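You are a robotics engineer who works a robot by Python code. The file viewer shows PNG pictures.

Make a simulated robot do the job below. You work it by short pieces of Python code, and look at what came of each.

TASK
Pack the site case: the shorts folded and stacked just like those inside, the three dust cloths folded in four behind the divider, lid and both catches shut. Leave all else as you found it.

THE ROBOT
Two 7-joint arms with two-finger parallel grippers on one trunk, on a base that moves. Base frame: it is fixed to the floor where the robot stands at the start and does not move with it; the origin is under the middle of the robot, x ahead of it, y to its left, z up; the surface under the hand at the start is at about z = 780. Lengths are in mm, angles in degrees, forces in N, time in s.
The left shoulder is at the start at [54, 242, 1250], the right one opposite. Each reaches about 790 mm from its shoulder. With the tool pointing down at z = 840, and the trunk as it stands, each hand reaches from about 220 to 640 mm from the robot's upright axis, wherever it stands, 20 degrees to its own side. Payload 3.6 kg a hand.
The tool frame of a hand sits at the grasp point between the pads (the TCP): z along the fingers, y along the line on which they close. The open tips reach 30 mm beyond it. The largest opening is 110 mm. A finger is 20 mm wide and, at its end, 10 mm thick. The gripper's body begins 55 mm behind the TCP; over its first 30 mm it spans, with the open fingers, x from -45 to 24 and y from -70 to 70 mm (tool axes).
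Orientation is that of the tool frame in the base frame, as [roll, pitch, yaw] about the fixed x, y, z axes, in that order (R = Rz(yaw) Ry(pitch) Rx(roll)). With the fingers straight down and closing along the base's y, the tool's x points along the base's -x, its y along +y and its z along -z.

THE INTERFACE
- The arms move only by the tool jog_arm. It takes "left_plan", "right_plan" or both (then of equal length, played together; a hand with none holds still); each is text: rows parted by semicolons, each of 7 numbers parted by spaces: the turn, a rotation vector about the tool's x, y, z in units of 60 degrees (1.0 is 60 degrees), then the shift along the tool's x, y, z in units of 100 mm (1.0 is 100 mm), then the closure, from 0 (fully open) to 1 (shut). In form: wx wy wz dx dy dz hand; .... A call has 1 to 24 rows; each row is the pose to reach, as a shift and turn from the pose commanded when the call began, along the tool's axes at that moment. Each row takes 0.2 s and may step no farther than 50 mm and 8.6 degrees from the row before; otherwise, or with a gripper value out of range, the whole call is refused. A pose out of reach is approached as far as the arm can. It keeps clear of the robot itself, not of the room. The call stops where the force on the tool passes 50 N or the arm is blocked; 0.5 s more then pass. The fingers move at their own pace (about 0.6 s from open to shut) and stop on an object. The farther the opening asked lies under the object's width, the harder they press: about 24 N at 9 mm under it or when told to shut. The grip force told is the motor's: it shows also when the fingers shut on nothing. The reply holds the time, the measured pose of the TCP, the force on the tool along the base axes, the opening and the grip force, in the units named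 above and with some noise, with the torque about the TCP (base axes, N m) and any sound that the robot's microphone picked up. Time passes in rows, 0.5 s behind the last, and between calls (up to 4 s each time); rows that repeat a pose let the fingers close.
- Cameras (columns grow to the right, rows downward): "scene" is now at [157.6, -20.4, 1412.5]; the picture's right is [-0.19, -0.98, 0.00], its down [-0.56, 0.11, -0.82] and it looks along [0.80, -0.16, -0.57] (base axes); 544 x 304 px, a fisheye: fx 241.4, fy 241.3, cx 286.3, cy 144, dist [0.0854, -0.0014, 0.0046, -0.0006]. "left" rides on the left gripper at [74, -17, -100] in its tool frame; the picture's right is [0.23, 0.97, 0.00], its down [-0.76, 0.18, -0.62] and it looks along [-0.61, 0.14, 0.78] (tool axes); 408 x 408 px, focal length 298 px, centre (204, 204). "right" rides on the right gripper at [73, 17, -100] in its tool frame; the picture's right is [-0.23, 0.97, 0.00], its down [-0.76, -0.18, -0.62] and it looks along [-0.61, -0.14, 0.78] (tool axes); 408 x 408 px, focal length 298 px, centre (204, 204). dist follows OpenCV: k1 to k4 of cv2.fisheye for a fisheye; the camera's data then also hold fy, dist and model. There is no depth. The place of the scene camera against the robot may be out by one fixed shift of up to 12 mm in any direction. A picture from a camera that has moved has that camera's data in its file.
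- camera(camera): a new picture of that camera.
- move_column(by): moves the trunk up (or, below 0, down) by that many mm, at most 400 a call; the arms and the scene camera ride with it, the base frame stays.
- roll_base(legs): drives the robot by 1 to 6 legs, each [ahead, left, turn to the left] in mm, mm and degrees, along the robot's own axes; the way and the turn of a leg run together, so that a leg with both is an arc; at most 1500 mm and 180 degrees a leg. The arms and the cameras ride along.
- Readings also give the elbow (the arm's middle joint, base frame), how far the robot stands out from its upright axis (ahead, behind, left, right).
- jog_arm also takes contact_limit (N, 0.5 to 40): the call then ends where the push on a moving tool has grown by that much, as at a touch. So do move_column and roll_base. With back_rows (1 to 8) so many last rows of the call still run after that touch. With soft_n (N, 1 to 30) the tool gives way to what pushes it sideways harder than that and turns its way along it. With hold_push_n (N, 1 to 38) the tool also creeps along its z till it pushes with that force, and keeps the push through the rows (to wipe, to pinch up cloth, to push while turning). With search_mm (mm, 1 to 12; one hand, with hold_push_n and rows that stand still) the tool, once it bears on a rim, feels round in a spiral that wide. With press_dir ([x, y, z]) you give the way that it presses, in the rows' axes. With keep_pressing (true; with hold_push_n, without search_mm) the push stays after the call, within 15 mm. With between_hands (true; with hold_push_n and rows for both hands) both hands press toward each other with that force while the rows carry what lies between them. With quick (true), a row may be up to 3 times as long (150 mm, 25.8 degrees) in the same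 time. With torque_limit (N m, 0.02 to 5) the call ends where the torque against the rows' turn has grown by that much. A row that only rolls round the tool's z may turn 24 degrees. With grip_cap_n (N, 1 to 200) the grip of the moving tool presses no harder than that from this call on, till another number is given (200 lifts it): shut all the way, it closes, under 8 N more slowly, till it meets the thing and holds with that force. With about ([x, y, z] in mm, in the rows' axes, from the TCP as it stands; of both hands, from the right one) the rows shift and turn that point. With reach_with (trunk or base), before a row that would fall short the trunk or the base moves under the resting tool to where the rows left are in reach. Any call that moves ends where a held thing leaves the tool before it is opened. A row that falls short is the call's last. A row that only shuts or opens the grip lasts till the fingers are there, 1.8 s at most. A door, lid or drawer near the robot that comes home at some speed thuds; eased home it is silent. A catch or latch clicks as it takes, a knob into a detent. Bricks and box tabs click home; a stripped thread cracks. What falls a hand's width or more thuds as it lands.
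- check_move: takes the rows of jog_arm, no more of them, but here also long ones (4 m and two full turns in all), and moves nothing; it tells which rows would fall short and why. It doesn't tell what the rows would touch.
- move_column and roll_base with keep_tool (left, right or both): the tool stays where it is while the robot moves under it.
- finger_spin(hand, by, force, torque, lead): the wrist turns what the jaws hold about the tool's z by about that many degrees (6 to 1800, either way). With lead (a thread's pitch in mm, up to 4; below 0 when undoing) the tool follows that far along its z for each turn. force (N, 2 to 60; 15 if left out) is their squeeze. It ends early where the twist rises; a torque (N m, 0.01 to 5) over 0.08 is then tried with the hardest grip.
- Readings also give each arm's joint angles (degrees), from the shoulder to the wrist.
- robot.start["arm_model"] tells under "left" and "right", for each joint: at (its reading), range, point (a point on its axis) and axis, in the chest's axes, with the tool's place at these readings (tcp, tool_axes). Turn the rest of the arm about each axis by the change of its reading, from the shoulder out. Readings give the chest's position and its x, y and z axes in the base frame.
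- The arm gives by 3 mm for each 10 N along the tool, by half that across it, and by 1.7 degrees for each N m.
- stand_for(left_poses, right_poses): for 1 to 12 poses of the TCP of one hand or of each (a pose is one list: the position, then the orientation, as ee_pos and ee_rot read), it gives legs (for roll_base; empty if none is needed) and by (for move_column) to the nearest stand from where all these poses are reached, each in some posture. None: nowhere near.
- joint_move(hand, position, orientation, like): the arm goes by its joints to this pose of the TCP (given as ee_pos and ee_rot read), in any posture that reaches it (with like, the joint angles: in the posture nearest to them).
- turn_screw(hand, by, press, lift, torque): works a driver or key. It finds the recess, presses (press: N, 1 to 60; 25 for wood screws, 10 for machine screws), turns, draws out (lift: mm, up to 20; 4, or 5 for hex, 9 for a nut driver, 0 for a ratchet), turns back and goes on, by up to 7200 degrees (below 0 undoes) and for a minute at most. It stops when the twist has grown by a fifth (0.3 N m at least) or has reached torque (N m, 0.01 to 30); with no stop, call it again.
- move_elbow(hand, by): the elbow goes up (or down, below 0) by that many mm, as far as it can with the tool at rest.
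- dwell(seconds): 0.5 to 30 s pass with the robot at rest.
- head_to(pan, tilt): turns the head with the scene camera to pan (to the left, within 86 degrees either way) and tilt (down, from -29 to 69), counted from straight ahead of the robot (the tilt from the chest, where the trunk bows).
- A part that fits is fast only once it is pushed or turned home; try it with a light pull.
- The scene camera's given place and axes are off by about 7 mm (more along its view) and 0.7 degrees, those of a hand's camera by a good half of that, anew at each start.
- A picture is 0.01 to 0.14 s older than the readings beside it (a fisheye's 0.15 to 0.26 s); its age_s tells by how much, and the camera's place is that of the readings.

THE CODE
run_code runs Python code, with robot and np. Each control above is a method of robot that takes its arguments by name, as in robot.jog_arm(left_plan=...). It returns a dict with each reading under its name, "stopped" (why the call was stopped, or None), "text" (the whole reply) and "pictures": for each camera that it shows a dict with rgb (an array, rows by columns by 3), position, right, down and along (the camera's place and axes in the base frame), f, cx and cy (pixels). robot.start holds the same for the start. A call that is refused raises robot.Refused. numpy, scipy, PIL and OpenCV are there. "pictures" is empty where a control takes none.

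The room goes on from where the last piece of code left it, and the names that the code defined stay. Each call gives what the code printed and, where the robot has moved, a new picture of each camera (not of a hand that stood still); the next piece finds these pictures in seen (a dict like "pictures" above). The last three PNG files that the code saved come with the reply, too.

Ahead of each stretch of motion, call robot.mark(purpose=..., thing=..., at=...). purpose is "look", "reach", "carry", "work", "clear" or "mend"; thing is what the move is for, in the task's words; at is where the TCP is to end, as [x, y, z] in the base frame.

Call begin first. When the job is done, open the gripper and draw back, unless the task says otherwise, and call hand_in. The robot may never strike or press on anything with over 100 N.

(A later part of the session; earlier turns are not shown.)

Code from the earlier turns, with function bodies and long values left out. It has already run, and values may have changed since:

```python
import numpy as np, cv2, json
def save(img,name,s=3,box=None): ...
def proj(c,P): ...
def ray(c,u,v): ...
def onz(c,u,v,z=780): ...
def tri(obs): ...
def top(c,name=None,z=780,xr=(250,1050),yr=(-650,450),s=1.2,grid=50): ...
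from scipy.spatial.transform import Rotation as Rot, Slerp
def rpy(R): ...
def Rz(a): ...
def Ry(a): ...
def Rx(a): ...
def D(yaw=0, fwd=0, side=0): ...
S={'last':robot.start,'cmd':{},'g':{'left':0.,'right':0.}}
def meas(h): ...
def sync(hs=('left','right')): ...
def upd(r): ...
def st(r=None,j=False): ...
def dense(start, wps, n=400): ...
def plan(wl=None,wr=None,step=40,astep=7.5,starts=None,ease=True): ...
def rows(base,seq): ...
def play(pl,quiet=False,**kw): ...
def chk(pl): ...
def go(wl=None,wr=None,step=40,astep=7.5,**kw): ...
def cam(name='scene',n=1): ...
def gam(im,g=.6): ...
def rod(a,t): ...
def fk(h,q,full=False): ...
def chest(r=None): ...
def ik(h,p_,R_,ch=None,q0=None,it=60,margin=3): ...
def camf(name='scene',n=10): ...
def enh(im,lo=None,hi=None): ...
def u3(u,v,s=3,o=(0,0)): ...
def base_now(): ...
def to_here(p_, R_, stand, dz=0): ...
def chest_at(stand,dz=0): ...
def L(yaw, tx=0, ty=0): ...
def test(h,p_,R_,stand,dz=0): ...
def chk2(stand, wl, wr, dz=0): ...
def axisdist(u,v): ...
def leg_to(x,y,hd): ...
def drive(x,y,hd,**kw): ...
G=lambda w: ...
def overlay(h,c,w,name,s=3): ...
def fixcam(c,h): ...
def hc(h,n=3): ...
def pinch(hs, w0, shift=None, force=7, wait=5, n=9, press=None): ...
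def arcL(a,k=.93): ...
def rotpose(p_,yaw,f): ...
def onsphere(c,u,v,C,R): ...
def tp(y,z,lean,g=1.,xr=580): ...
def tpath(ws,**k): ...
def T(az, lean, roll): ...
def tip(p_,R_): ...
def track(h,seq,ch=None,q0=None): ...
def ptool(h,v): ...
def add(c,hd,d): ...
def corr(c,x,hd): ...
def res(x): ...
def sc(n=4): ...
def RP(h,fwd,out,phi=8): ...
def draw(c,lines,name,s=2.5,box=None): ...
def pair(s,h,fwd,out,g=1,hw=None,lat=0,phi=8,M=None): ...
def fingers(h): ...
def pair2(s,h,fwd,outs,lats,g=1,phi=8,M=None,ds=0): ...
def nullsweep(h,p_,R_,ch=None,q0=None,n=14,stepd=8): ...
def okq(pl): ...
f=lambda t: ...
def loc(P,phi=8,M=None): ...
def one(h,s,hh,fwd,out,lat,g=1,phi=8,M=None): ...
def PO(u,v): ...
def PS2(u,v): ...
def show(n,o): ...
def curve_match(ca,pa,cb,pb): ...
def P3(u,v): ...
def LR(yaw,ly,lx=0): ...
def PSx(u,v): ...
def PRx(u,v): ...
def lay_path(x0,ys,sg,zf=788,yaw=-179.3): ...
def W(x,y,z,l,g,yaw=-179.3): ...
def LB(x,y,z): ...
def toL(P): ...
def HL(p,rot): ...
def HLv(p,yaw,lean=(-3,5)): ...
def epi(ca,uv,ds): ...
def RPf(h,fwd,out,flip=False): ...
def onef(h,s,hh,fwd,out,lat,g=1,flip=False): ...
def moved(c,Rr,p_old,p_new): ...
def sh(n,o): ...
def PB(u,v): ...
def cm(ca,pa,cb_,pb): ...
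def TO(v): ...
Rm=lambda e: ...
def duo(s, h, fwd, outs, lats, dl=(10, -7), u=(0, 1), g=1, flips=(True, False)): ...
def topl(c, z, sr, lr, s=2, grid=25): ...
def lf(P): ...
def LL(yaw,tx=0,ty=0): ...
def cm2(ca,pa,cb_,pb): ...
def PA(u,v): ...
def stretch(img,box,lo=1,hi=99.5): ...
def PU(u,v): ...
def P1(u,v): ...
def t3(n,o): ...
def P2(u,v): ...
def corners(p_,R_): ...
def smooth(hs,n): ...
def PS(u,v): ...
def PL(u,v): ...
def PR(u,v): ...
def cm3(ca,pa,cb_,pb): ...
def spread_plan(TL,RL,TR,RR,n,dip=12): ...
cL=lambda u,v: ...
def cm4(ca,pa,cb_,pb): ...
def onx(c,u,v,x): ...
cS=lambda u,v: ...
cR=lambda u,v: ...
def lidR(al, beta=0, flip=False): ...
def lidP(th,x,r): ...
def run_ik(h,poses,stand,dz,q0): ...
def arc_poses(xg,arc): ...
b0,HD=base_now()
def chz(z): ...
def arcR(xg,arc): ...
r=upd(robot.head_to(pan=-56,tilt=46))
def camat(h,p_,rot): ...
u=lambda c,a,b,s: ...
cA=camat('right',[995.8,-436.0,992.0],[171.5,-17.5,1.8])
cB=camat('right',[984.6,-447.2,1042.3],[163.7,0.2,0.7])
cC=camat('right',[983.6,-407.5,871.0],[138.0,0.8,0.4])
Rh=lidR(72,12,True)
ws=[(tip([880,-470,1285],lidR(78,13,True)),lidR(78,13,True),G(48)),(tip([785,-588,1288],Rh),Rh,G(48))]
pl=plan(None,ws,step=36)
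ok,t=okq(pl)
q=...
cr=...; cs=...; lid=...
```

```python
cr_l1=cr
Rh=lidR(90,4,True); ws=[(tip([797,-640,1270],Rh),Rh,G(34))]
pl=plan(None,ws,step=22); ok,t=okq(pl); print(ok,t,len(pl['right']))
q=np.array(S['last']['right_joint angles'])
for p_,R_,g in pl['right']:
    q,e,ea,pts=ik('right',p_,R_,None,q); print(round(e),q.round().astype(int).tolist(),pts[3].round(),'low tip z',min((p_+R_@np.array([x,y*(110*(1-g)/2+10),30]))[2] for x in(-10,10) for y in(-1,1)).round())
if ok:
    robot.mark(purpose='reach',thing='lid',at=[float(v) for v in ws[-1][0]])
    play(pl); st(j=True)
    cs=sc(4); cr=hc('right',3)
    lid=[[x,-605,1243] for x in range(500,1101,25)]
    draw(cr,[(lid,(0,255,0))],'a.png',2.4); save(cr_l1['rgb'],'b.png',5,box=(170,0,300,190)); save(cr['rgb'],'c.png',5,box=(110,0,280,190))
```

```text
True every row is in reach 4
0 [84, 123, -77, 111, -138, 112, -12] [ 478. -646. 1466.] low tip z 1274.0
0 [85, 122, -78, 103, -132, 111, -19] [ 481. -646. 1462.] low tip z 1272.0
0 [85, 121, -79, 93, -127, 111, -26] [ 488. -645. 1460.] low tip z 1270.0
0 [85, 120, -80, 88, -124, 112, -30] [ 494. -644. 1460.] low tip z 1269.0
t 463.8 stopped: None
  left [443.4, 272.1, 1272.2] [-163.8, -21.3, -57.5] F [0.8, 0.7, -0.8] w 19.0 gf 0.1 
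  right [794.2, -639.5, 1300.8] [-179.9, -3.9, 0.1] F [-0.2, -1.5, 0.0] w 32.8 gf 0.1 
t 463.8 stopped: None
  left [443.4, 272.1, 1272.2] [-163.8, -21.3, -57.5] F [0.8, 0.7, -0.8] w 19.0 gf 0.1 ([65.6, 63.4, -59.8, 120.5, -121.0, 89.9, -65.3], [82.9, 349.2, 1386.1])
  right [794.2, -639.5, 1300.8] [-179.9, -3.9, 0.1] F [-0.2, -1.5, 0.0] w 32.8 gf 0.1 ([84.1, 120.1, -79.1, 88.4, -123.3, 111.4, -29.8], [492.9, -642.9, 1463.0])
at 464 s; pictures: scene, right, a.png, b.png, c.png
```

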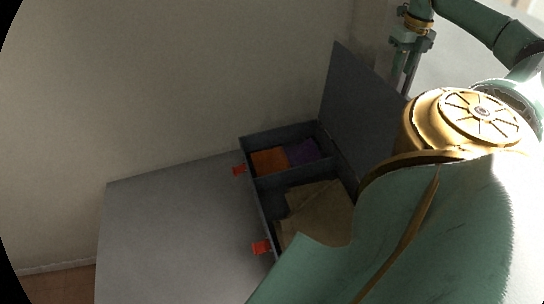

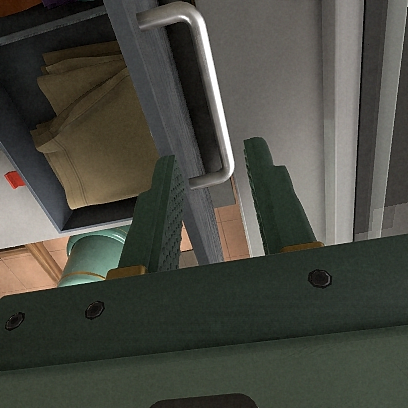

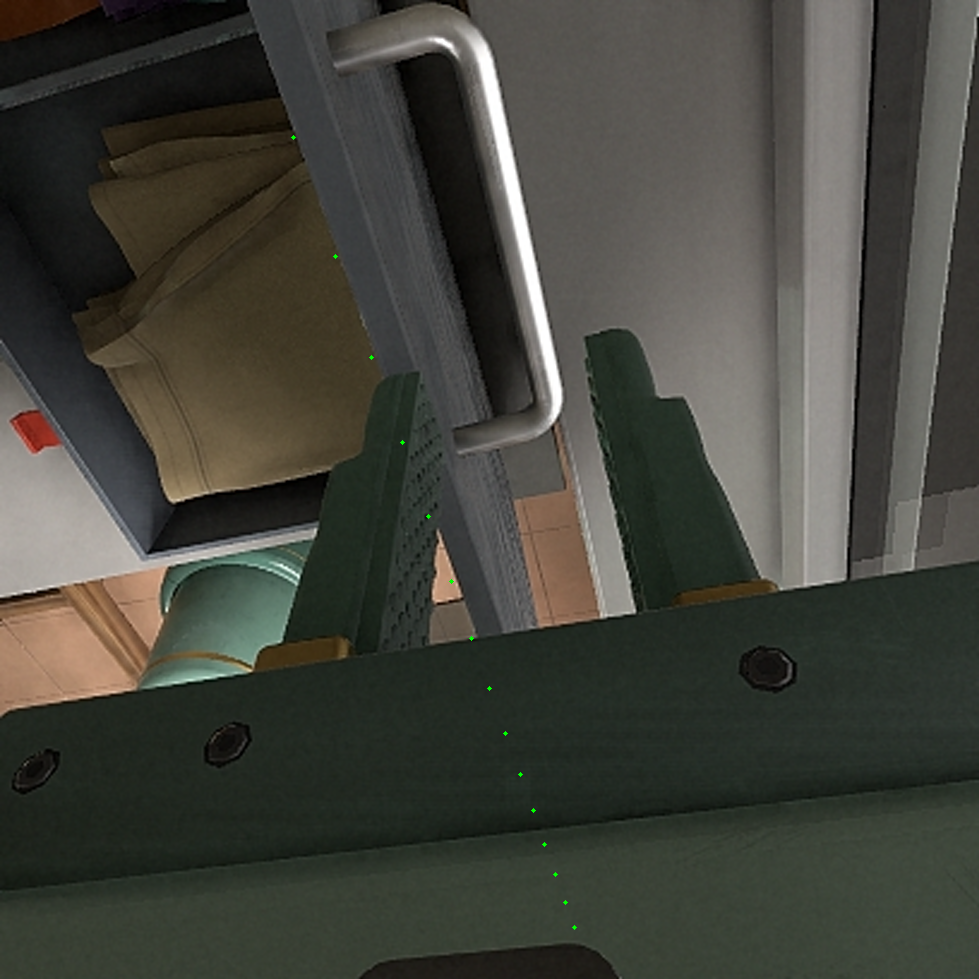

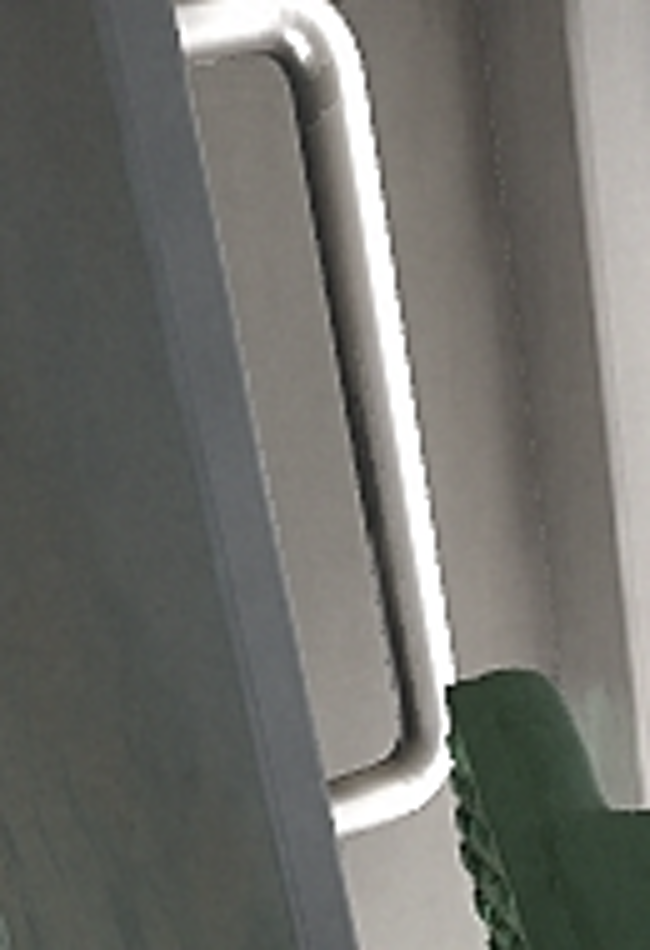

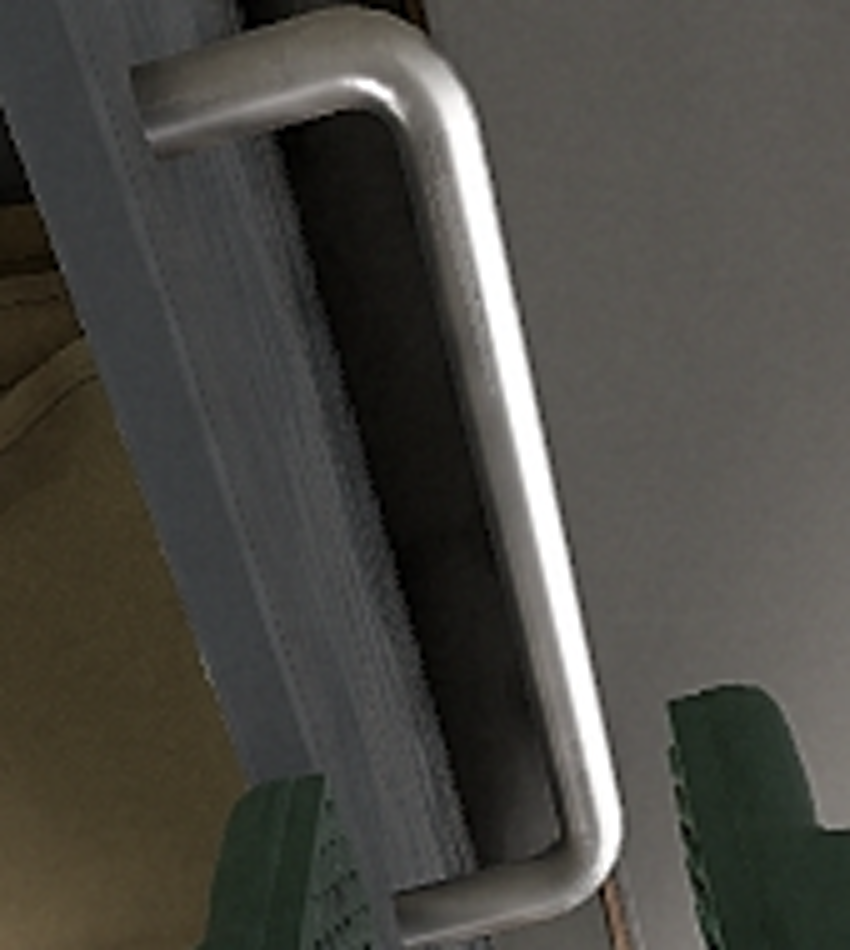

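```python
v1=lambda a,b:(cr_l1,170+(a+.5)/5-.5,(b+.5)/5-.5); v2=lambda a,b:(cr,110+(a+.5)/5-.5,(b+.5)/5-.5)
def plane(o1,o2):
    n=np.cross(ray(*o1),ray(*o2)); n/=np.linalg.norm(n); return n,n@np.array(o1[0]['position'])
def line2(A,B,xs=(740,800,860)):
    (n1,d1),(n2,d2)=plane(*A),plane(*B)
    return [np.r_[x,np.linalg.solve([n1[1:],n2[1:]],[d1-n1[0]*x,d2-n2[0]*x])].round(1) for x in xs]
print('bar axis',line2((v1(339,150),v1(423,680)),(v2(452,190),v2(586,790))))
print('bar outer sil',line2((v1(375,150),v1(452,680)),(v2(494,190),v2(618,790))))
print('bar inner sil',line2((v1(304,150),v1(394,680)),(v2(410,190),v2(555,790))))
print('edge outer',line2((v1(172,0),v1(358,945)),(v2(56,0),v2(325,772))))
print('edge inner',line2((v1(95,0),v1(305,945)),(v2(0,100),v2(246,778))))
print('corners',tri([v1(318,35),v2(418,40)]),tri([v1(432,775),v2(598,868)]))
for z in (1205,1215,1225): print(z,'feet',onz(*v2(145,112),z).round(1),onz(*v2(402,918),z).round(1),'bar',onz(*v2(452,190),z-4).round(1))
d=np.linalg.norm(onz(*v2(494,190),1215)-onz(*v2(412,208),1215)); print('dia',d)
```

```text
bar axis [array([ 740. , -643.8, 1205.1]), array([ 800. , -643.2, 1205.7]), array([ 860. , -642.6, 1206.4])]
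bar outer sil [array([ 740. , -648.3, 1205.5]), array([ 800. , -647.9, 1206.4]), array([ 860. , -647.5, 1207.4])]
bar inner sil [array([ 740. , -639.4, 1204.2]), array([ 800. , -638.6, 1205.1]), array([ 860. , -637.8, 1206.1])]
edge outer [array([ 740. , -615.4, 1236.3]), array([ 800. , -614.3, 1238.3]), array([ 860. , -613.2, 1240.3])]
edge inner [array([ 740. , -606.3, 1241.5]), array([ 800. , -605.5, 1240.9]), array([ 860. , -604.8, 1240.3])]
corners (array([ 859.82531132, -642.86536961, 1203.6724707 ]), [array([-1.1, -2.4]), array([1.4, 2.9])]) (array([ 753.17706881, -642.8171919 , 1204.61493395]), [array([-0. ,  0.2]), array([-0. , -0.2])])
1205 feet [ 861.8 -610.1 1205. ] [ 751.2 -611.4 1205. ] bar [ 845.8 -642.5 1201. ]
1215 feet [ 861.8 -612.3 1215. ] [ 756.8 -613.5 1215. ] bar [ 846.7 -643.  1211. ]
1225 feet [ 861.9 -614.5 1225. ] [ 762.4 -615.6 1225. ] bar [ 847.5 -643.6 1221. ]
dia 9.41408763270979
at 464 s; pictures: none, as the robot has not moved
```

```python
BAR=np.array([805.,-643.2,1205.5]); Rg=lidR(96,0,True); zt=Rg[:,2]
wa=(tip(BAR-42*zt+[0,-1,0],Rg),Rg,G(23)); wb=(tip(BAR+19*zt+[0,-.7,0],Rg),Rg,G(23))
pl=plan(None,[wa,wb],step=16); ok,t=okq(pl); print(ok,t,len(pl['right']))
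if ok:
    robot.mark(purpose='reach',thing='lid handle',at=[float(v) for v in wb[0]])
    play(pl,contact_limit=8); st(j=True)
    cr=hc('right',3)
    draw(cr,[([BAR+[x,0,0] for x in range(-50,51,10)],(0,255,0))],'a.png',2.4)
```

```text
True every row is in reach 7
t 467.8 stopped: None
  left [443.4, 272.2, 1272.3] [-163.8, -21.3, -57.5] F [1.1, 0.8, -0.8] w 19.0 gf 0.0 
  right [804.6, -644.5, 1216.9] [-174.2, 0.5, 0.0] F [-0.9, -1.3, -0.1] w 21.8 gf 0.0 
t 467.8 stopped: None
  left [443.4, 272.2, 1272.3] [-163.8, -21.3, -57.5] F [1.1, 0.8, -0.8] w 19.0 gf 0.0 ([65.9, 63.4, -59.7, 120.5, -120.9, 90.1, -65.3], [82.8, 349.2, 1385.3])
  right [804.6, -644.5, 1216.9] [-174.2, 0.5, 0.0] F [-0.9, -1.3, -0.1] w 21.8 gf 0.0 ([92.2, 115.0, -96.9, 77.7, -115.4, 102.3, -31.9], [518.9, -637.0, 1433.9])
at 468 s; pictures: scene, right, a.png
```

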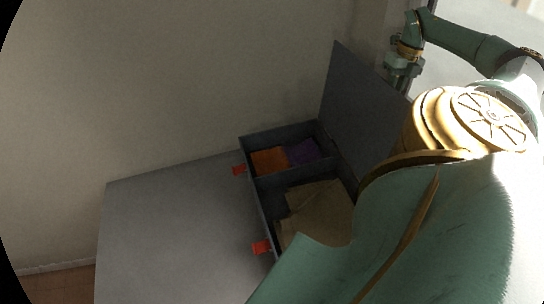

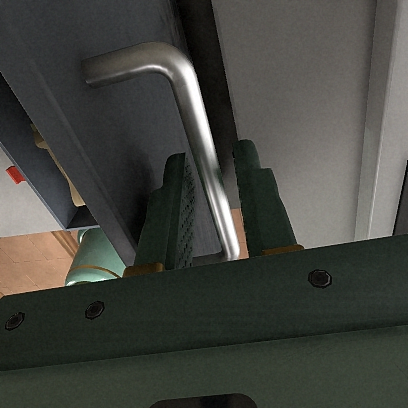

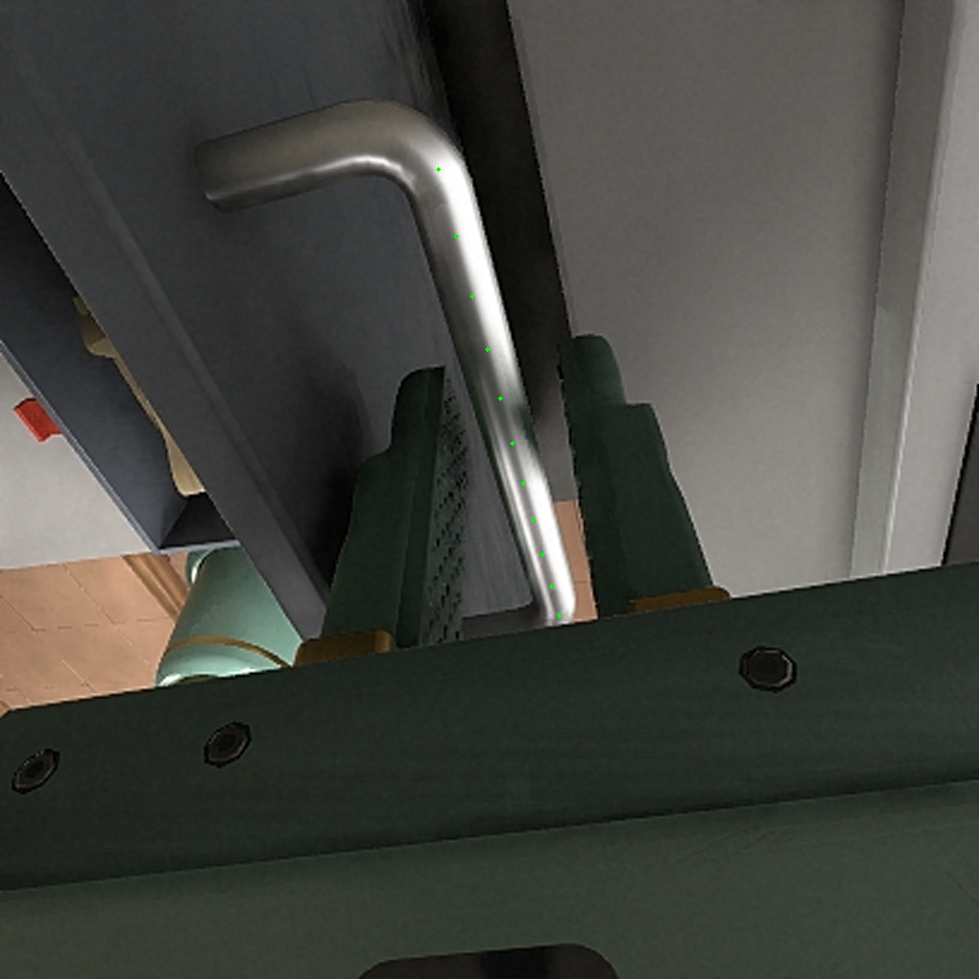

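```python
HY,HZ=-559.5,888.
p0,R0_=S['cmd']['right']; vb=R0_.T@(BAR-p0); RB=np.hypot(BAR[1]-HY,BAR[2]-HZ); PS0=np.degrees(np.arctan2(BAR[2]-HZ,BAR[1]-HY)); print(vb.round(1),RB,PS0)
def lid_pose(th,rb=None,off=np.zeros(3)):
    ps=np.radians(th+PS0-97.5); al=60+36*th/97.5; R_=lidR(al,0,True); rb=rb or RB
    return (np.array([BAR[0],HY+rb*np.cos(ps),HZ+rb*np.sin(ps)])+off-R_@vb,R_,1.)
full={'right':[lid_pose(t) for t in np.linspace(95,0,20)]}; print(okq(full))
q=np.array(S['last']['right_joint angles'])
for p_,R_,g in full['right'][::3]:
    q,e,ea,pts=ik('right',p_,R_,None,q); print(round(e),q.round().astype(int).tolist(),pts[3].round())
robot.mark(purpose='work',thing='lid',at=[float(v) for v in lid_pose(0)[0]])
play({'right':[(p0,R0_,1.)]*2})
if 6<S['last']['right_gripper_width']<12:
    ths=[96,93,89,84.5,80,75.5,71,66.5,62,57.5,53.5,50.5,49]
    play({'right':[lid_pose(t) for t in ths]},soft_n=8); st(j=True)
    pm,Rm0=meas('right'); print('dev',(pm-lid_pose(49)[0]).round(1),np.degrees(Rot.from_matrix(Rm0@lid_pose(49)[1].T).as_rotvec()).round(1))
    cs=sc(3); cr=hc('right',2); draw(cr,[([pm+Rm0@vb+[x,0,0] for x in range(-50,51,10)],(0,255,0))],'a.png',2.4); save(gam(cs['rgb']),'b.png',2.4)
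```

```text
[-0.  -0.7 11.1] 328.34728565955896 104.76843156574716
(True, 'every row is in reach')
0 [92, 115, -96, 81, -117, 102, -28] [ 517. -638. 1434.]
0 [91, 113, -94, 99, -124, 104, -9] [ 531. -633. 1438.]
0 [91, 104, -97, 109, -130, 105, 10] [ 576. -612. 1437.]
0 [89, 90, -103, 110, -134, 104, 27] [ 637. -567. 1433.]
0 [85, 73, -108, 104, -135, 100, 41] [ 691. -497. 1418.]
0 [76, 56, -111, 90, -134, 96, 49] [ 719. -418. 1382.]
0 [67, 40, -111, 69, -132, 91, 50] [ 713. -342. 1326.]
t 469.0 stopped: None
  left [443.3, 272.5, 1272.1] [-163.8, -21.3, -57.5] F [1.1, 0.7, -0.7] w 19.0 gf 0.1 
  right [804.9, -644.0, 1216.6] [-173.6, 0.2, 0.6] F [-0.6, 0.6, 0.2] w 9.8 gf 23.9 
t 472.0 stopped: None
  left [443.4, 272.7, 1272.0] [-163.8, -21.3, -57.5] F [1.0, 1.1, -0.8] w 19.0 gf 0.1 
  right [799.8, -376.0, 1166.7] [165.9, 0.8, 1.2] F [-2.2, 1.0, -1.5] w 9.8 gf 24.2 
t 472.0 stopped: None
  left [443.4, 272.7, 1272.0] [-163.8, -21.3, -57.5] F [1.0, 1.1, -0.8] w 19.0 gf 0.1 ([65.9, 63.4, -59.7, 120.5, -120.9, 90.1, -65.3], [82.8, 349.2, 1385.3])
  right [799.8, -376.0, 1166.7] [165.9, 0.8, 1.2] F [-2.2, 1.0, -1.5] w 9.8 gf 24.2 ([80.4, 87.8, -96.1, 110.8, -136.2, 106.0, 27.7], [643.9, -560.0, 1430.1])
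dev [-5.2 -0.4 -5.3] [-2.2  0.8  1.2]
at 472 s; pictures: scene, right, a.png, b.png
```

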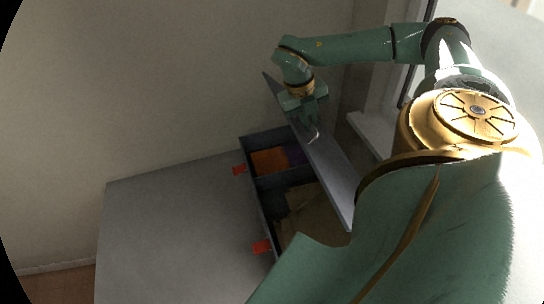

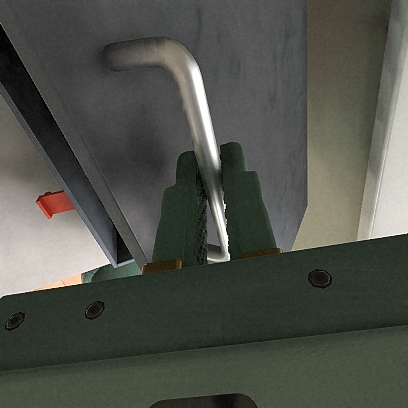

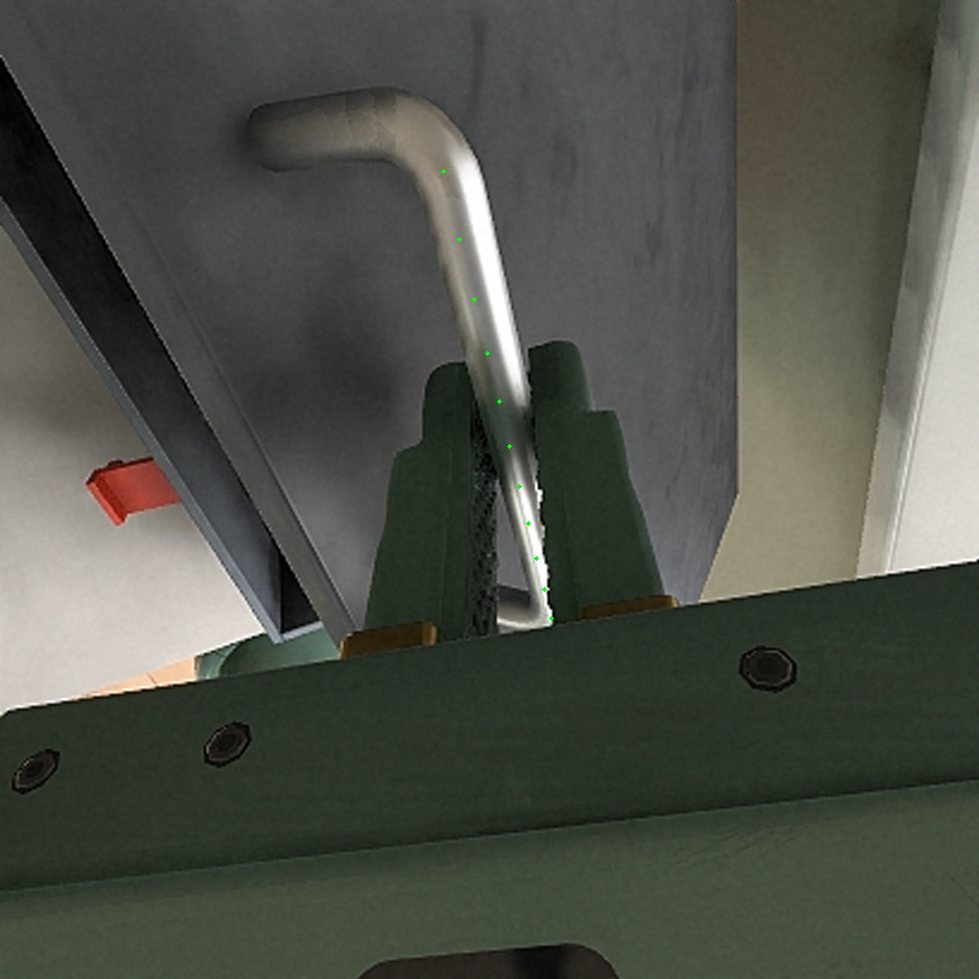

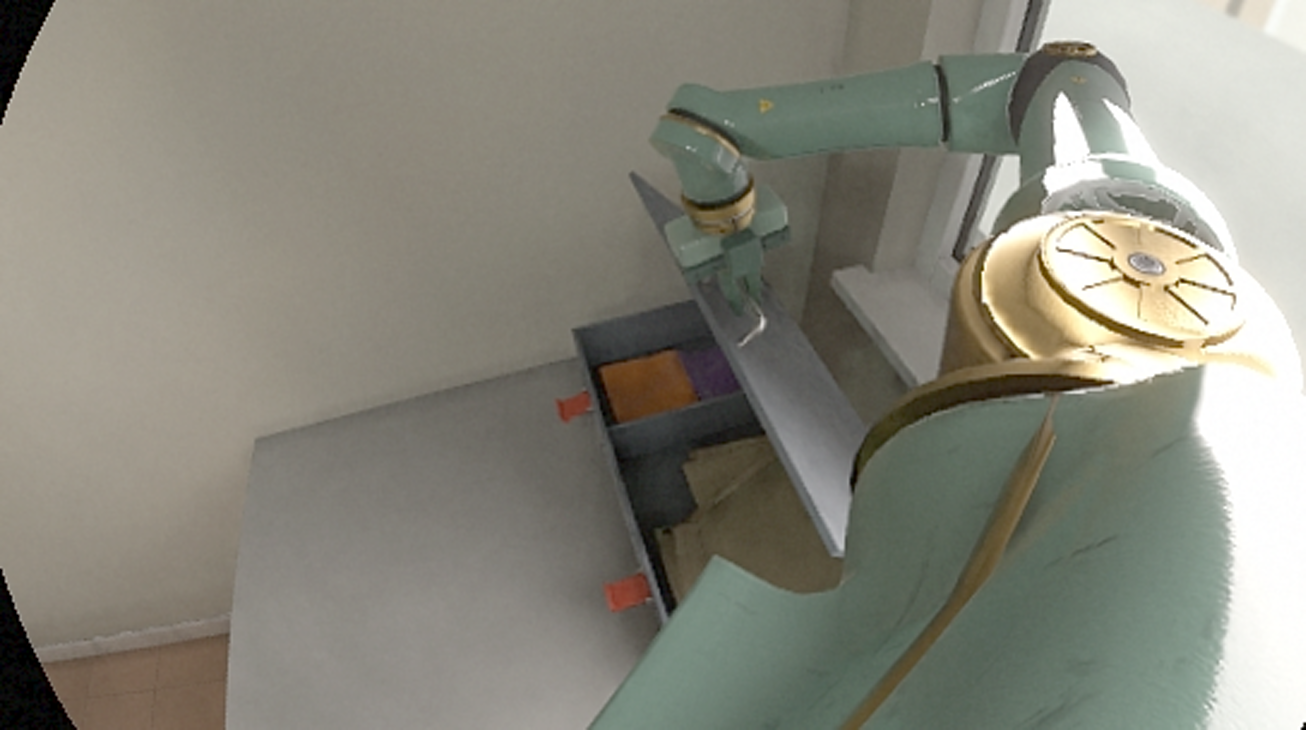

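```python
pm,Rm0=meas('right'); B1=pm+Rm0@vb; H1=np.array([B1[0],-564.,888.]); ax=np.array([np.cos(np.radians(1.)),np.sin(np.radians(1.)),0])
ps1=np.degrees(np.arctan2(B1[2]-H1[2],B1[1]-H1[1])); print(B1.round(1),ps1,np.linalg.norm(B1-H1))
def lid2(ps):
    Q=Rot.from_rotvec(ax*np.radians(ps-ps1)).as_matrix(); Qh=Rot.from_rotvec(ax*np.radians((ps-ps1)*0.31)).as_matrix()
    R_=Qh@Rm0; return (H1+Q@(B1-H1)-R_@vb,R_,1.)
pss=np.r_[ps1-1.5,ps1-4.5,np.linspace(ps1-9,17.5,8),14.5,12.8,12]
pl={'right':[lid2(p) for p in pss]}; ok,t=okq(pl); print(ok,t,pl['right'][-1][0].round(1))
if ok:
    play(pl,soft_n=8); st(j=True)
    pm2,Rm2=meas('right'); print('dev',(pm2-pl['right'][-1][0]).round(1),'bar',(pm2+Rm2@vb).round(1))
    cs=sc(3); cr=hc('right',2); draw(cr,[([pm2+Rm2@vb+[x,0,0] for x in range(-50,51,10)],(0,255,0))],'a.png',2.4); save(gam(cs['rgb']),'b.png',5,box=(190,80,410,290))
```

```text
[ 799.7 -378.  1155.8] 55.22097769086288 326.035509222097
True every row is in reach [ 797.4 -240.6  965.9]
t 475.1 stopped: None
  left [442.4, 273.0, 1272.3] [-163.8, -21.3, -57.6] F [1.0, 1.0, -0.9] w 19.0 gf 0.1 
  right [796.5, -239.9, 966.0] [152.7, 0.8, 0.8] F [-7.0, 1.2, -2.0] w 9.8 gf 23.4 
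t 475.1 stopped: None
  left [442.4, 273.0, 1272.3] [-163.8, -21.3, -57.6] F [1.0, 1.0, -0.9] w 19.0 gf 0.1 ([65.9, 63.4, -59.7, 120.5, -120.9, 90.1, -65.3], [82.8, 349.2, 1385.3])
  right [796.5, -239.9, 966.0] [152.7, 0.8, 0.8] F [-7.0, 1.2, -2.0] w 9.8 gf 23.4 ([60.1, 43.4, -100.4, 72.2, -140.9, 96.4, 46.0], [706.1, -364.0, 1310.1])
dev [-0.9  0.7  0.1] bar [ 796.4 -244.4  955.8]
at 475 s; pictures: scene, right, a.png, b.png
```

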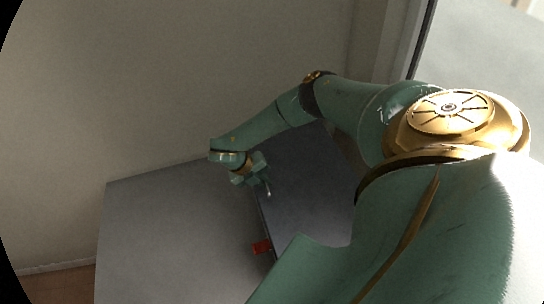

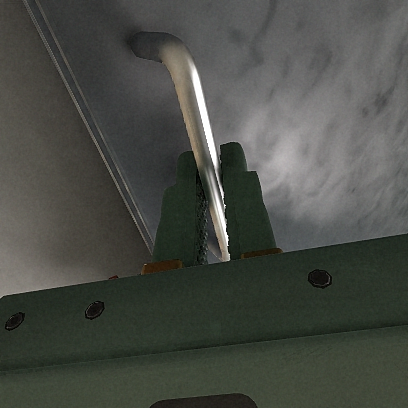

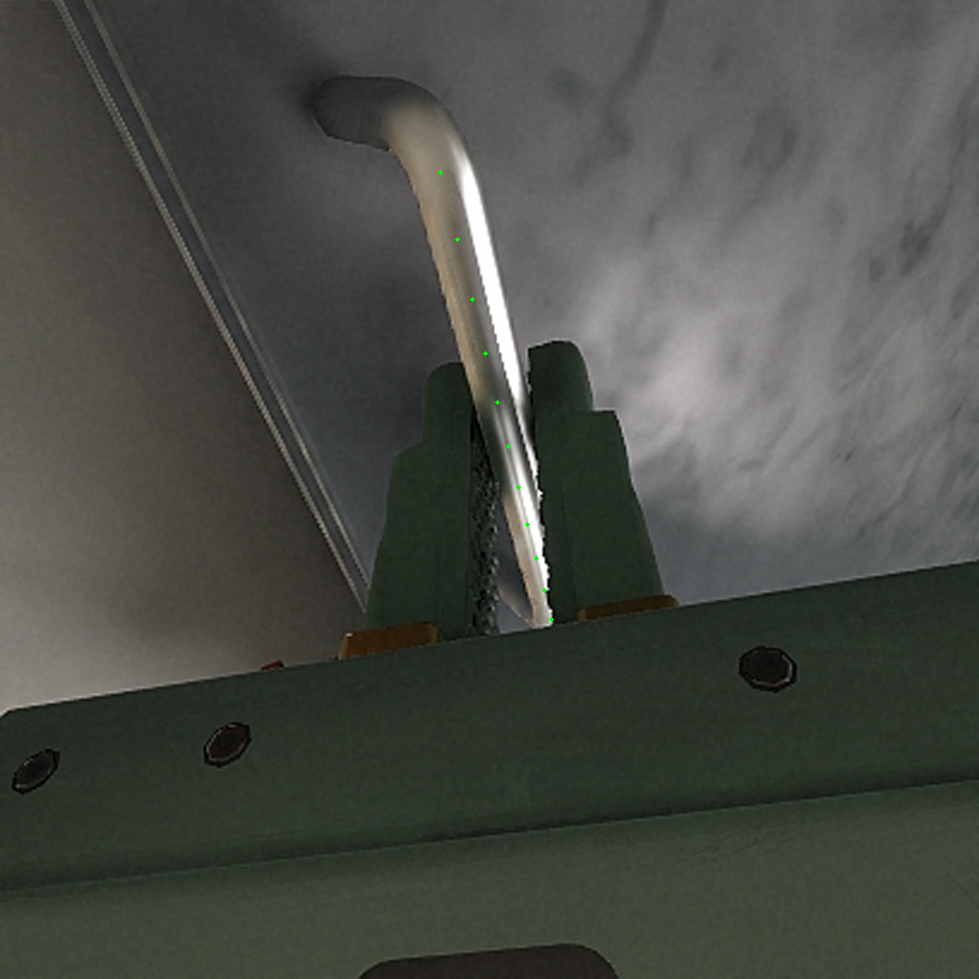

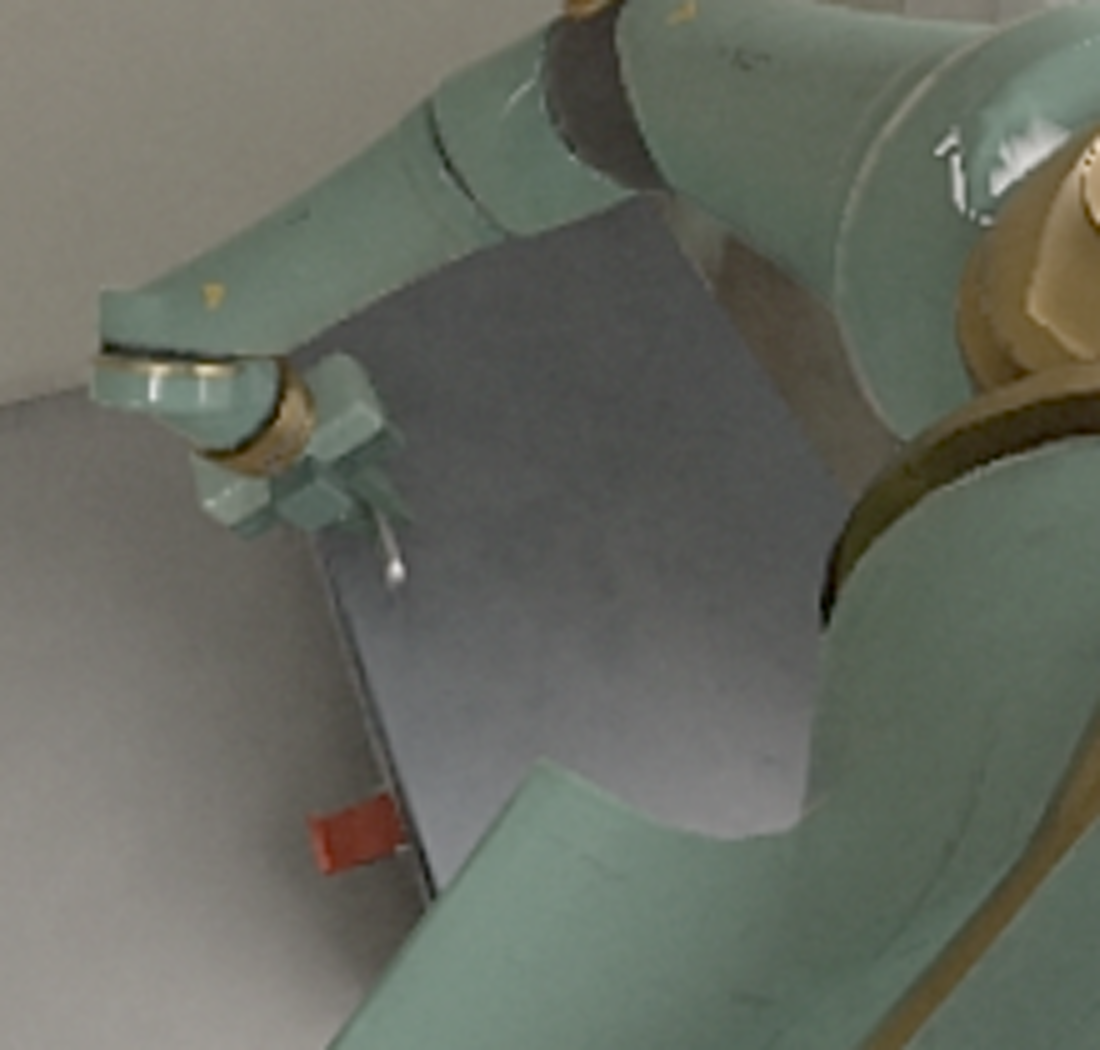

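```python
pm2,Rm2=meas('right'); sync(['right'])
pl={'right':[(pm2+np.array([-1.,4.6*(i/6)**.8,-33*i/6]),Rm2,1.) for i in range(1,7)]}
r=play(pl,contact_limit=7); pm3,Rm3=meas('right'); print('bar',(pm3+Rm3@vb).round(1)); print(r['text'][-400:])
cs=sc(3); cr=hc('right',2); cr_l3=cr; save(cr['rgb'],'a.png',2.4); save(gam(cs['rgb']),'b.png',5,box=(190,80,410,290))
```

```text
t 476.8 stopped: None
  left [442.9, 273.1, 1272.3] [-163.8, -21.3, -57.6] F [1.2, 1.2, -0.7] w 19.0 gf 0.0 
  right [796.2, -234.2, 933.6] [152.7, 0.9, 0.7] F [-3.1, 2.0, 0.2] w 9.8 gf 23.9 
bar [ 796.1 -238.7  923.4]
5.5]
right_elbow: [695.9, -344.8, 1289.0]
right joints allow a turn about the tool's z of: [140.0, -230.0]
trunk travel left (down, up): [-554.0, 209.0]
robot x, y, heading: [257.3, -163.8, 37.8]
stands out: [490.0, 320.0, 580.0, 480.0]
chest position: [258.1, -159.1, 1440.4]
chest axes: [[0.7907, 0.6121, -0.0143], [-0.6121, 0.7908, -0.0006], [0.0109, 0.0092, 0.9999]]
head pan, tilt: [-56.0, 45.9]
at 477 s; pictures: scene, right, a.png, b.png
```

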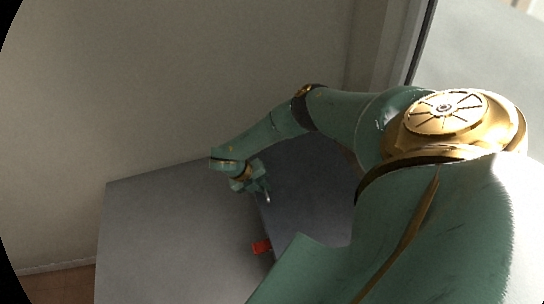

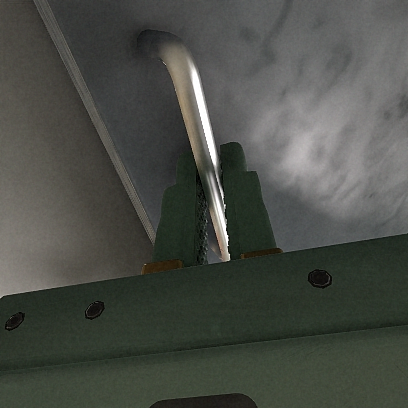

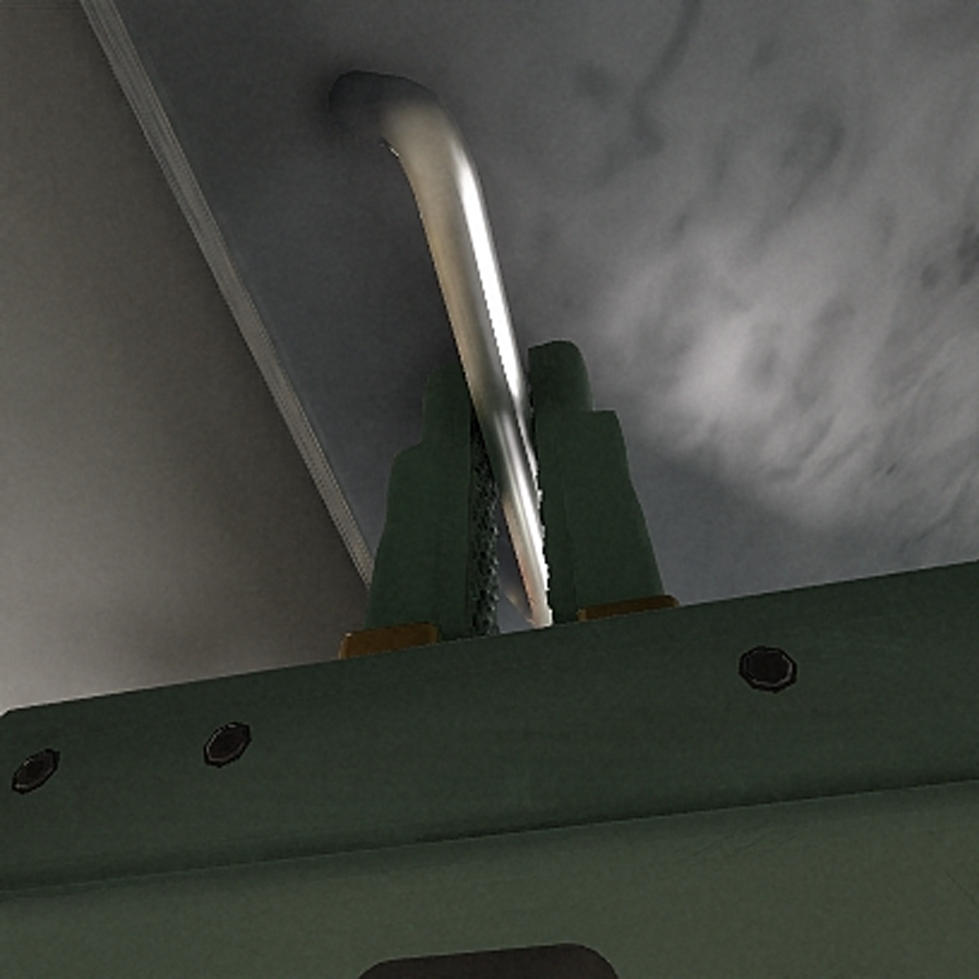

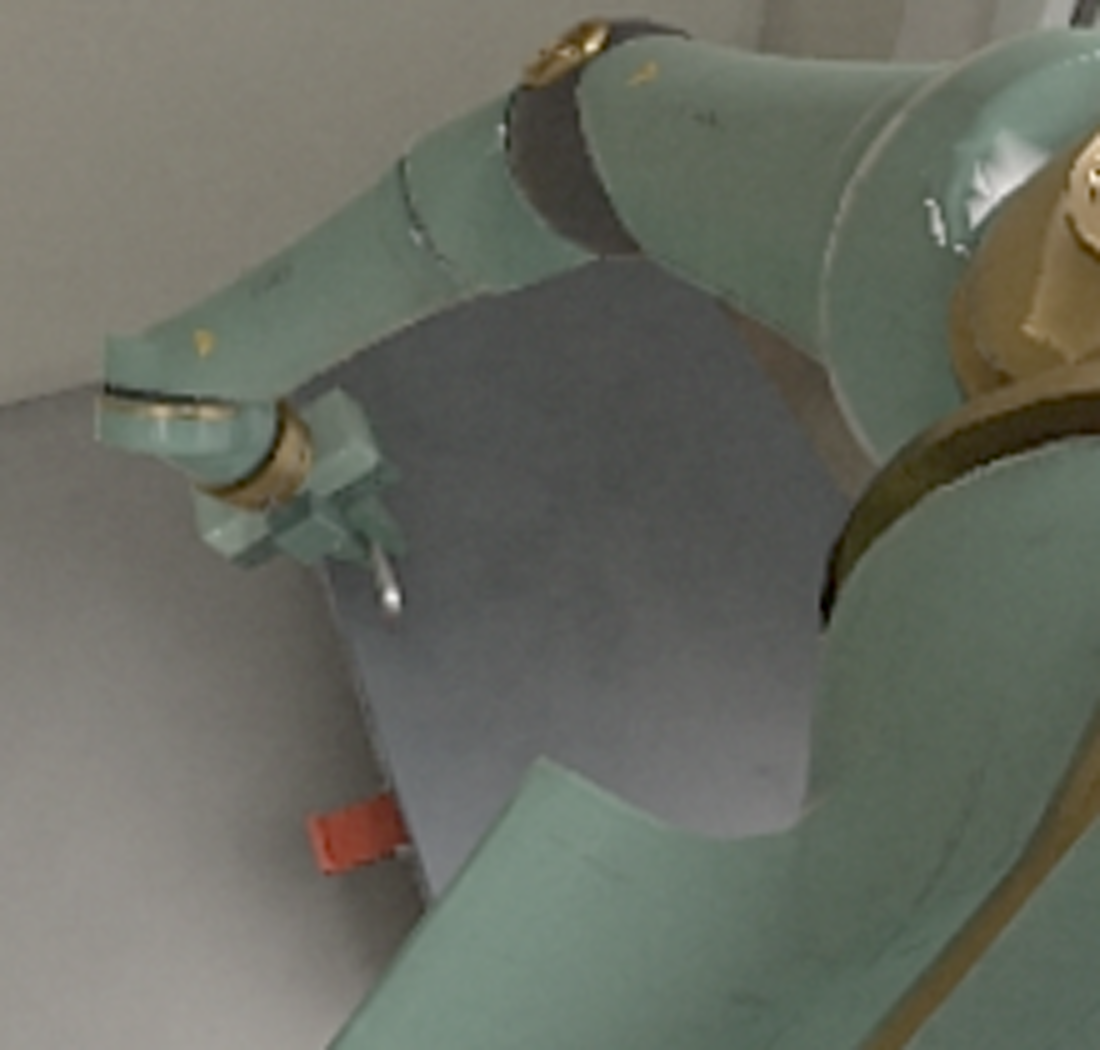

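```python
p0,R0_=S['cmd']['right']
r=play({'right':[(p0+np.array([-.3,.3,-2.5])*i,R0_,1.) for i in range(1,5)]},contact_limit=6); pm3,Rm3=meas('right'); print('bar',(pm3+Rm3@vb).round(1))
cr=hc('right',4); cr_l3=cr; save(gam(cr['rgb']),'a.png',6,box=(20,0,190,170))
```

```text
!! right off by 10.8 0.2
t 477.8 stopped: stopped in row 3 (right hand): the force on the tool changed by as much as was asked; the commanded pose now lies on the row's line, as far along as the tool got
  left [442.6, 273.0, 1272.2] [-163.8, -21.3, -57.6] F [1.1, 0.9, -0.7] w 19.0 gf 0.1 
  right [796.2, -234.2, 933.6] [152.8, 0.9, 0.7] F [-3.3, 0.1, 1.8] w 9.7 gf 23.8 
bar [ 796.1 -238.6  923.4]
at 478 s; pictures: scene, a.png
```

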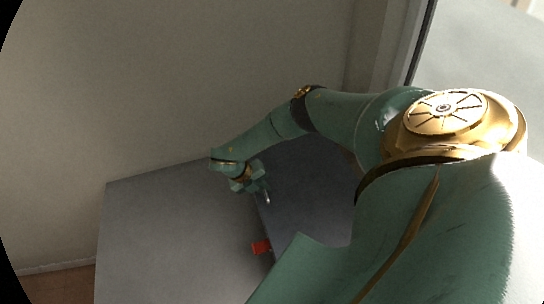

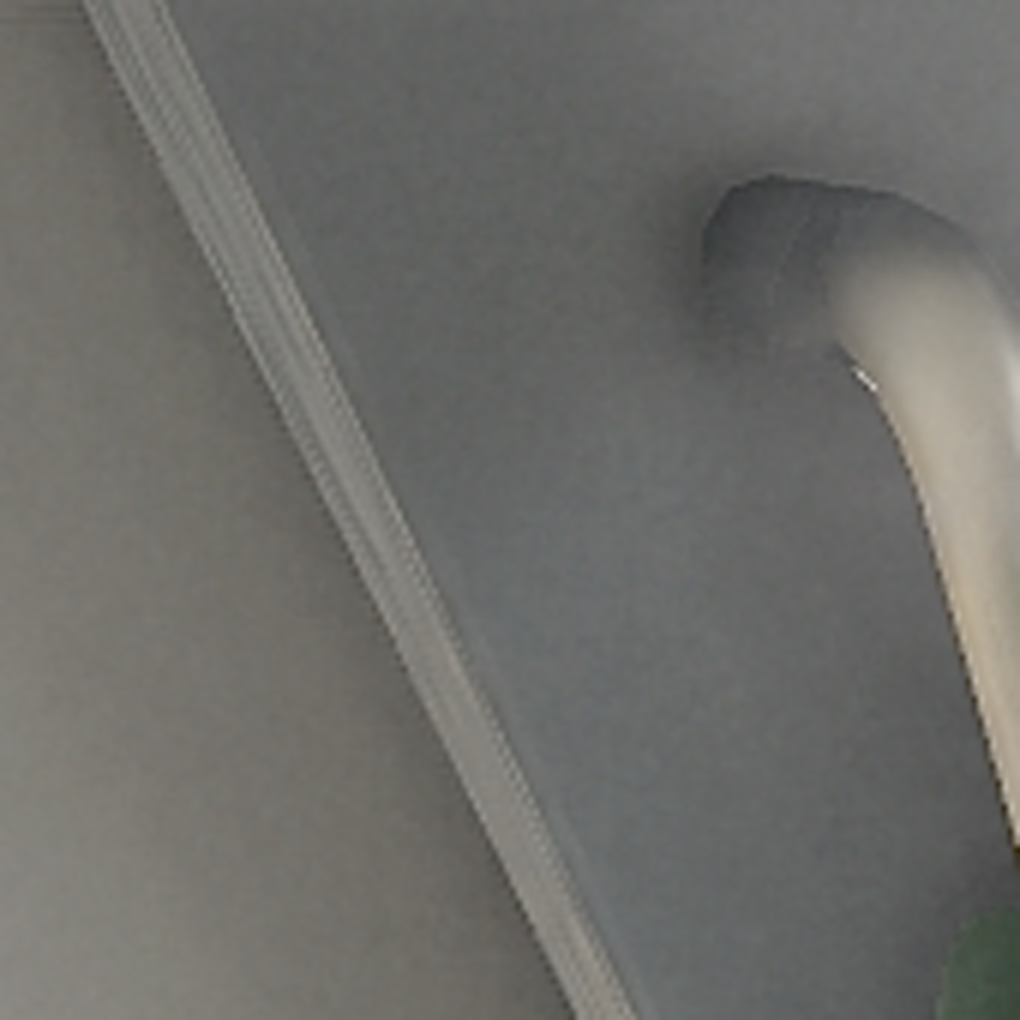

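```python
def chb(z):
    t=np.clip((z-1169)/(1251.8-1169),0,1); x=57+(35-57)*t; pit=9.4+(5.5-9.4)*t
    return (b0+Rz(HD)@np.array([x,0,z]),Rz(HD)@Ry(pit))
for z in (1215,1250):
    ch=chb(z)
    for x,be in ((924,25),(617,25),(617,40)):
        q=np.array([91,63,-108,63,-151,113,5.]); s=''
        for al,y,zz in ((40,-130,820),(40,-165,830),(60,-165,880),(90,-175,890)):
            R_=lidR(al,be,True); q,e,ea,pts=ik('right',tip([x,y,zz],R_),R_,ch,q); s+=f"\n    e{e:.0f} {q.round().astype(int).tolist()} r{np.linalg.norm(pts[5]-pts[1]):.0f} el{pts[3].round()}"
        print(z,x,be,s)
p0,R0_=S['cmd']['right']; w0=(p0,R0_,G(21)); Rw=lidR(58,6,True)
ws=[(p0-34*R0_[:,2],R0_,G(21)),(tip([815,-190,965],Rw),Rw,G(12))]
p2=plan(None,ws,step=[17,26],starts={'right':w0}); pl={'right':[w0,w0]+p2['right']}; print(okq(pl),len(pl['right']))
```

```text
1215 924 25 
    e0 [80, 17, -117, 49, -160, 117, 31] r570 el[ 725. -193. 1109.]
    e0 [83, 25, -119, 62, -161, 119, 34] r545 el[ 745. -231. 1128.]
    e0 [90, 44, -109, 86, -160, 113, 44] r478 el[ 767. -321. 1172.]
    e0 [80, 65, -91, 103, -151, 85, 60] r419 el[ 740. -439. 1166.]
1215 617 25 
    e0 [80, 8, -123, 99, -157, 146, 70] r435 el[ 698. -149. 1103.]
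    e0 [80, 13, -124, 108, -159, 147, 73] r402 el[ 714. -172. 1107.]
    e0 [88, 24, -118, 131, -161, 141, 90] r305 el[ 748. -220. 1151.]
    e46 [101, 28, -135, 141, -161, 104, 128] r256 el[ 760. -240. 1213.]
1215 617 40 
    e0 [83, -2, -135, 102, -156, 143, 79] r424 el[ 669. -108. 1115.]
    e0 [83, 2, -136, 110, -158, 144, 84] r392 el[ 685. -124. 1118.]
    e0 [93, 9, -131, 131, -161, 140, 104] r301 el[ 717. -147. 1171.]
    e36 [103, 0, -144, 141, -161, 116, 150] r256 el[ 693. -110. 1222.]
1250 924 25 
    e0 [71, 9, -113, 29, -160, 108, 28] r595 el[ 684. -170. 1106.]
    e0 [75, 20, -115, 49, -161, 113, 33] r571 el[ 719. -217. 1130.]
    e0 [83, 40, -107, 79, -160, 108, 45] r500 el[ 755. -313. 1183.]
    e0 [73, 62, -89, 98, -153, 80, 61] r439 el[ 735. -432. 1183.]
1250 617 25 
    e0 [74, 6, -124, 91, -158, 141, 69] r462 el[ 679. -154. 1117.]
    e0 [75, 11, -125, 100, -159, 142, 73] r430 el[ 697. -177. 1122.]
    e0 [83, 23, -121, 125, -161, 134, 92] r331 el[ 736. -223. 1171.]
    e22 [103, 22, -144, 141, -161, 94, 140] r256 el[ 745. -219. 1264.]
1250 617 40 
    e0 [77, -3, -137, 94, -157, 138, 79] r453 el[ 652. -115. 1128.]
    e0 [78, 1, -138, 102, -158, 139, 83] r422 el[ 669. -131. 1132.]
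    e0 [88, 8, -135, 125, -161, 133, 106] r329 el[ 705. -150. 1189.]
    e28 [101, 2, -144, 141, -161, 113, 150] r256 el[ 691. -123. 1255.]
(True, 'every row is in reach') 8
at 478 s; pictures: scene
```

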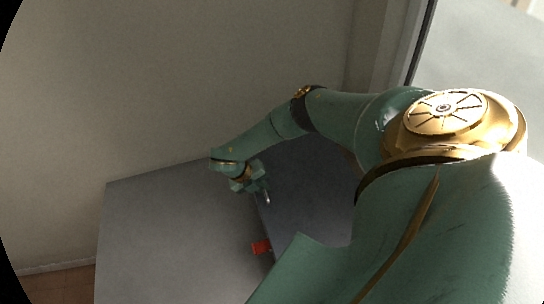

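```python
robot.mark(purpose='clear',thing='lid',at=[float(v) for v in ws[-1][0]])
play(pl,quiet=True)
if not S['bad']:
    robot.mark(purpose='reach',thing='far catch',at=[float(v) for v in ws[-1][0]])
    r=upd(robot.move_column(by=-208,keep_tool='right')); sync(); st(j=True); print(r['chest position'])
    cs=sc(4); cr=hc('right',3); cr_c0=cr; cs_c0=cs
    save(gam(cr['rgb']),'a.png',2.4); save(gam(cs['rgb']),'b.png',2.4)
```

```text
t 483.7 stopped: None
  left [443.1, 272.5, 1064.3] [-163.8, -21.3, -57.5] F [1.2, 0.5, -0.6] w 19.0 gf 0.1 ([66.9, 67.3, -55.4, 128.2, -121.2, 90.4, -61.9], [87.0, 366.1, 1175.1])
  right [813.6, -175.9, 989.8] [147.8, -5.5, 3.2] F [-0.5, -0.9, 0.2] w 13.4 gf 0.0 ([100.7, 48.7, -110.7, 100.9, -145.2, 131.4, 40.2], [761.0, -349.9, 1237.8])
[285.7, -138.9, 1232.9]
at 484 s; pictures: scene, right, left, a.png, b.png
```

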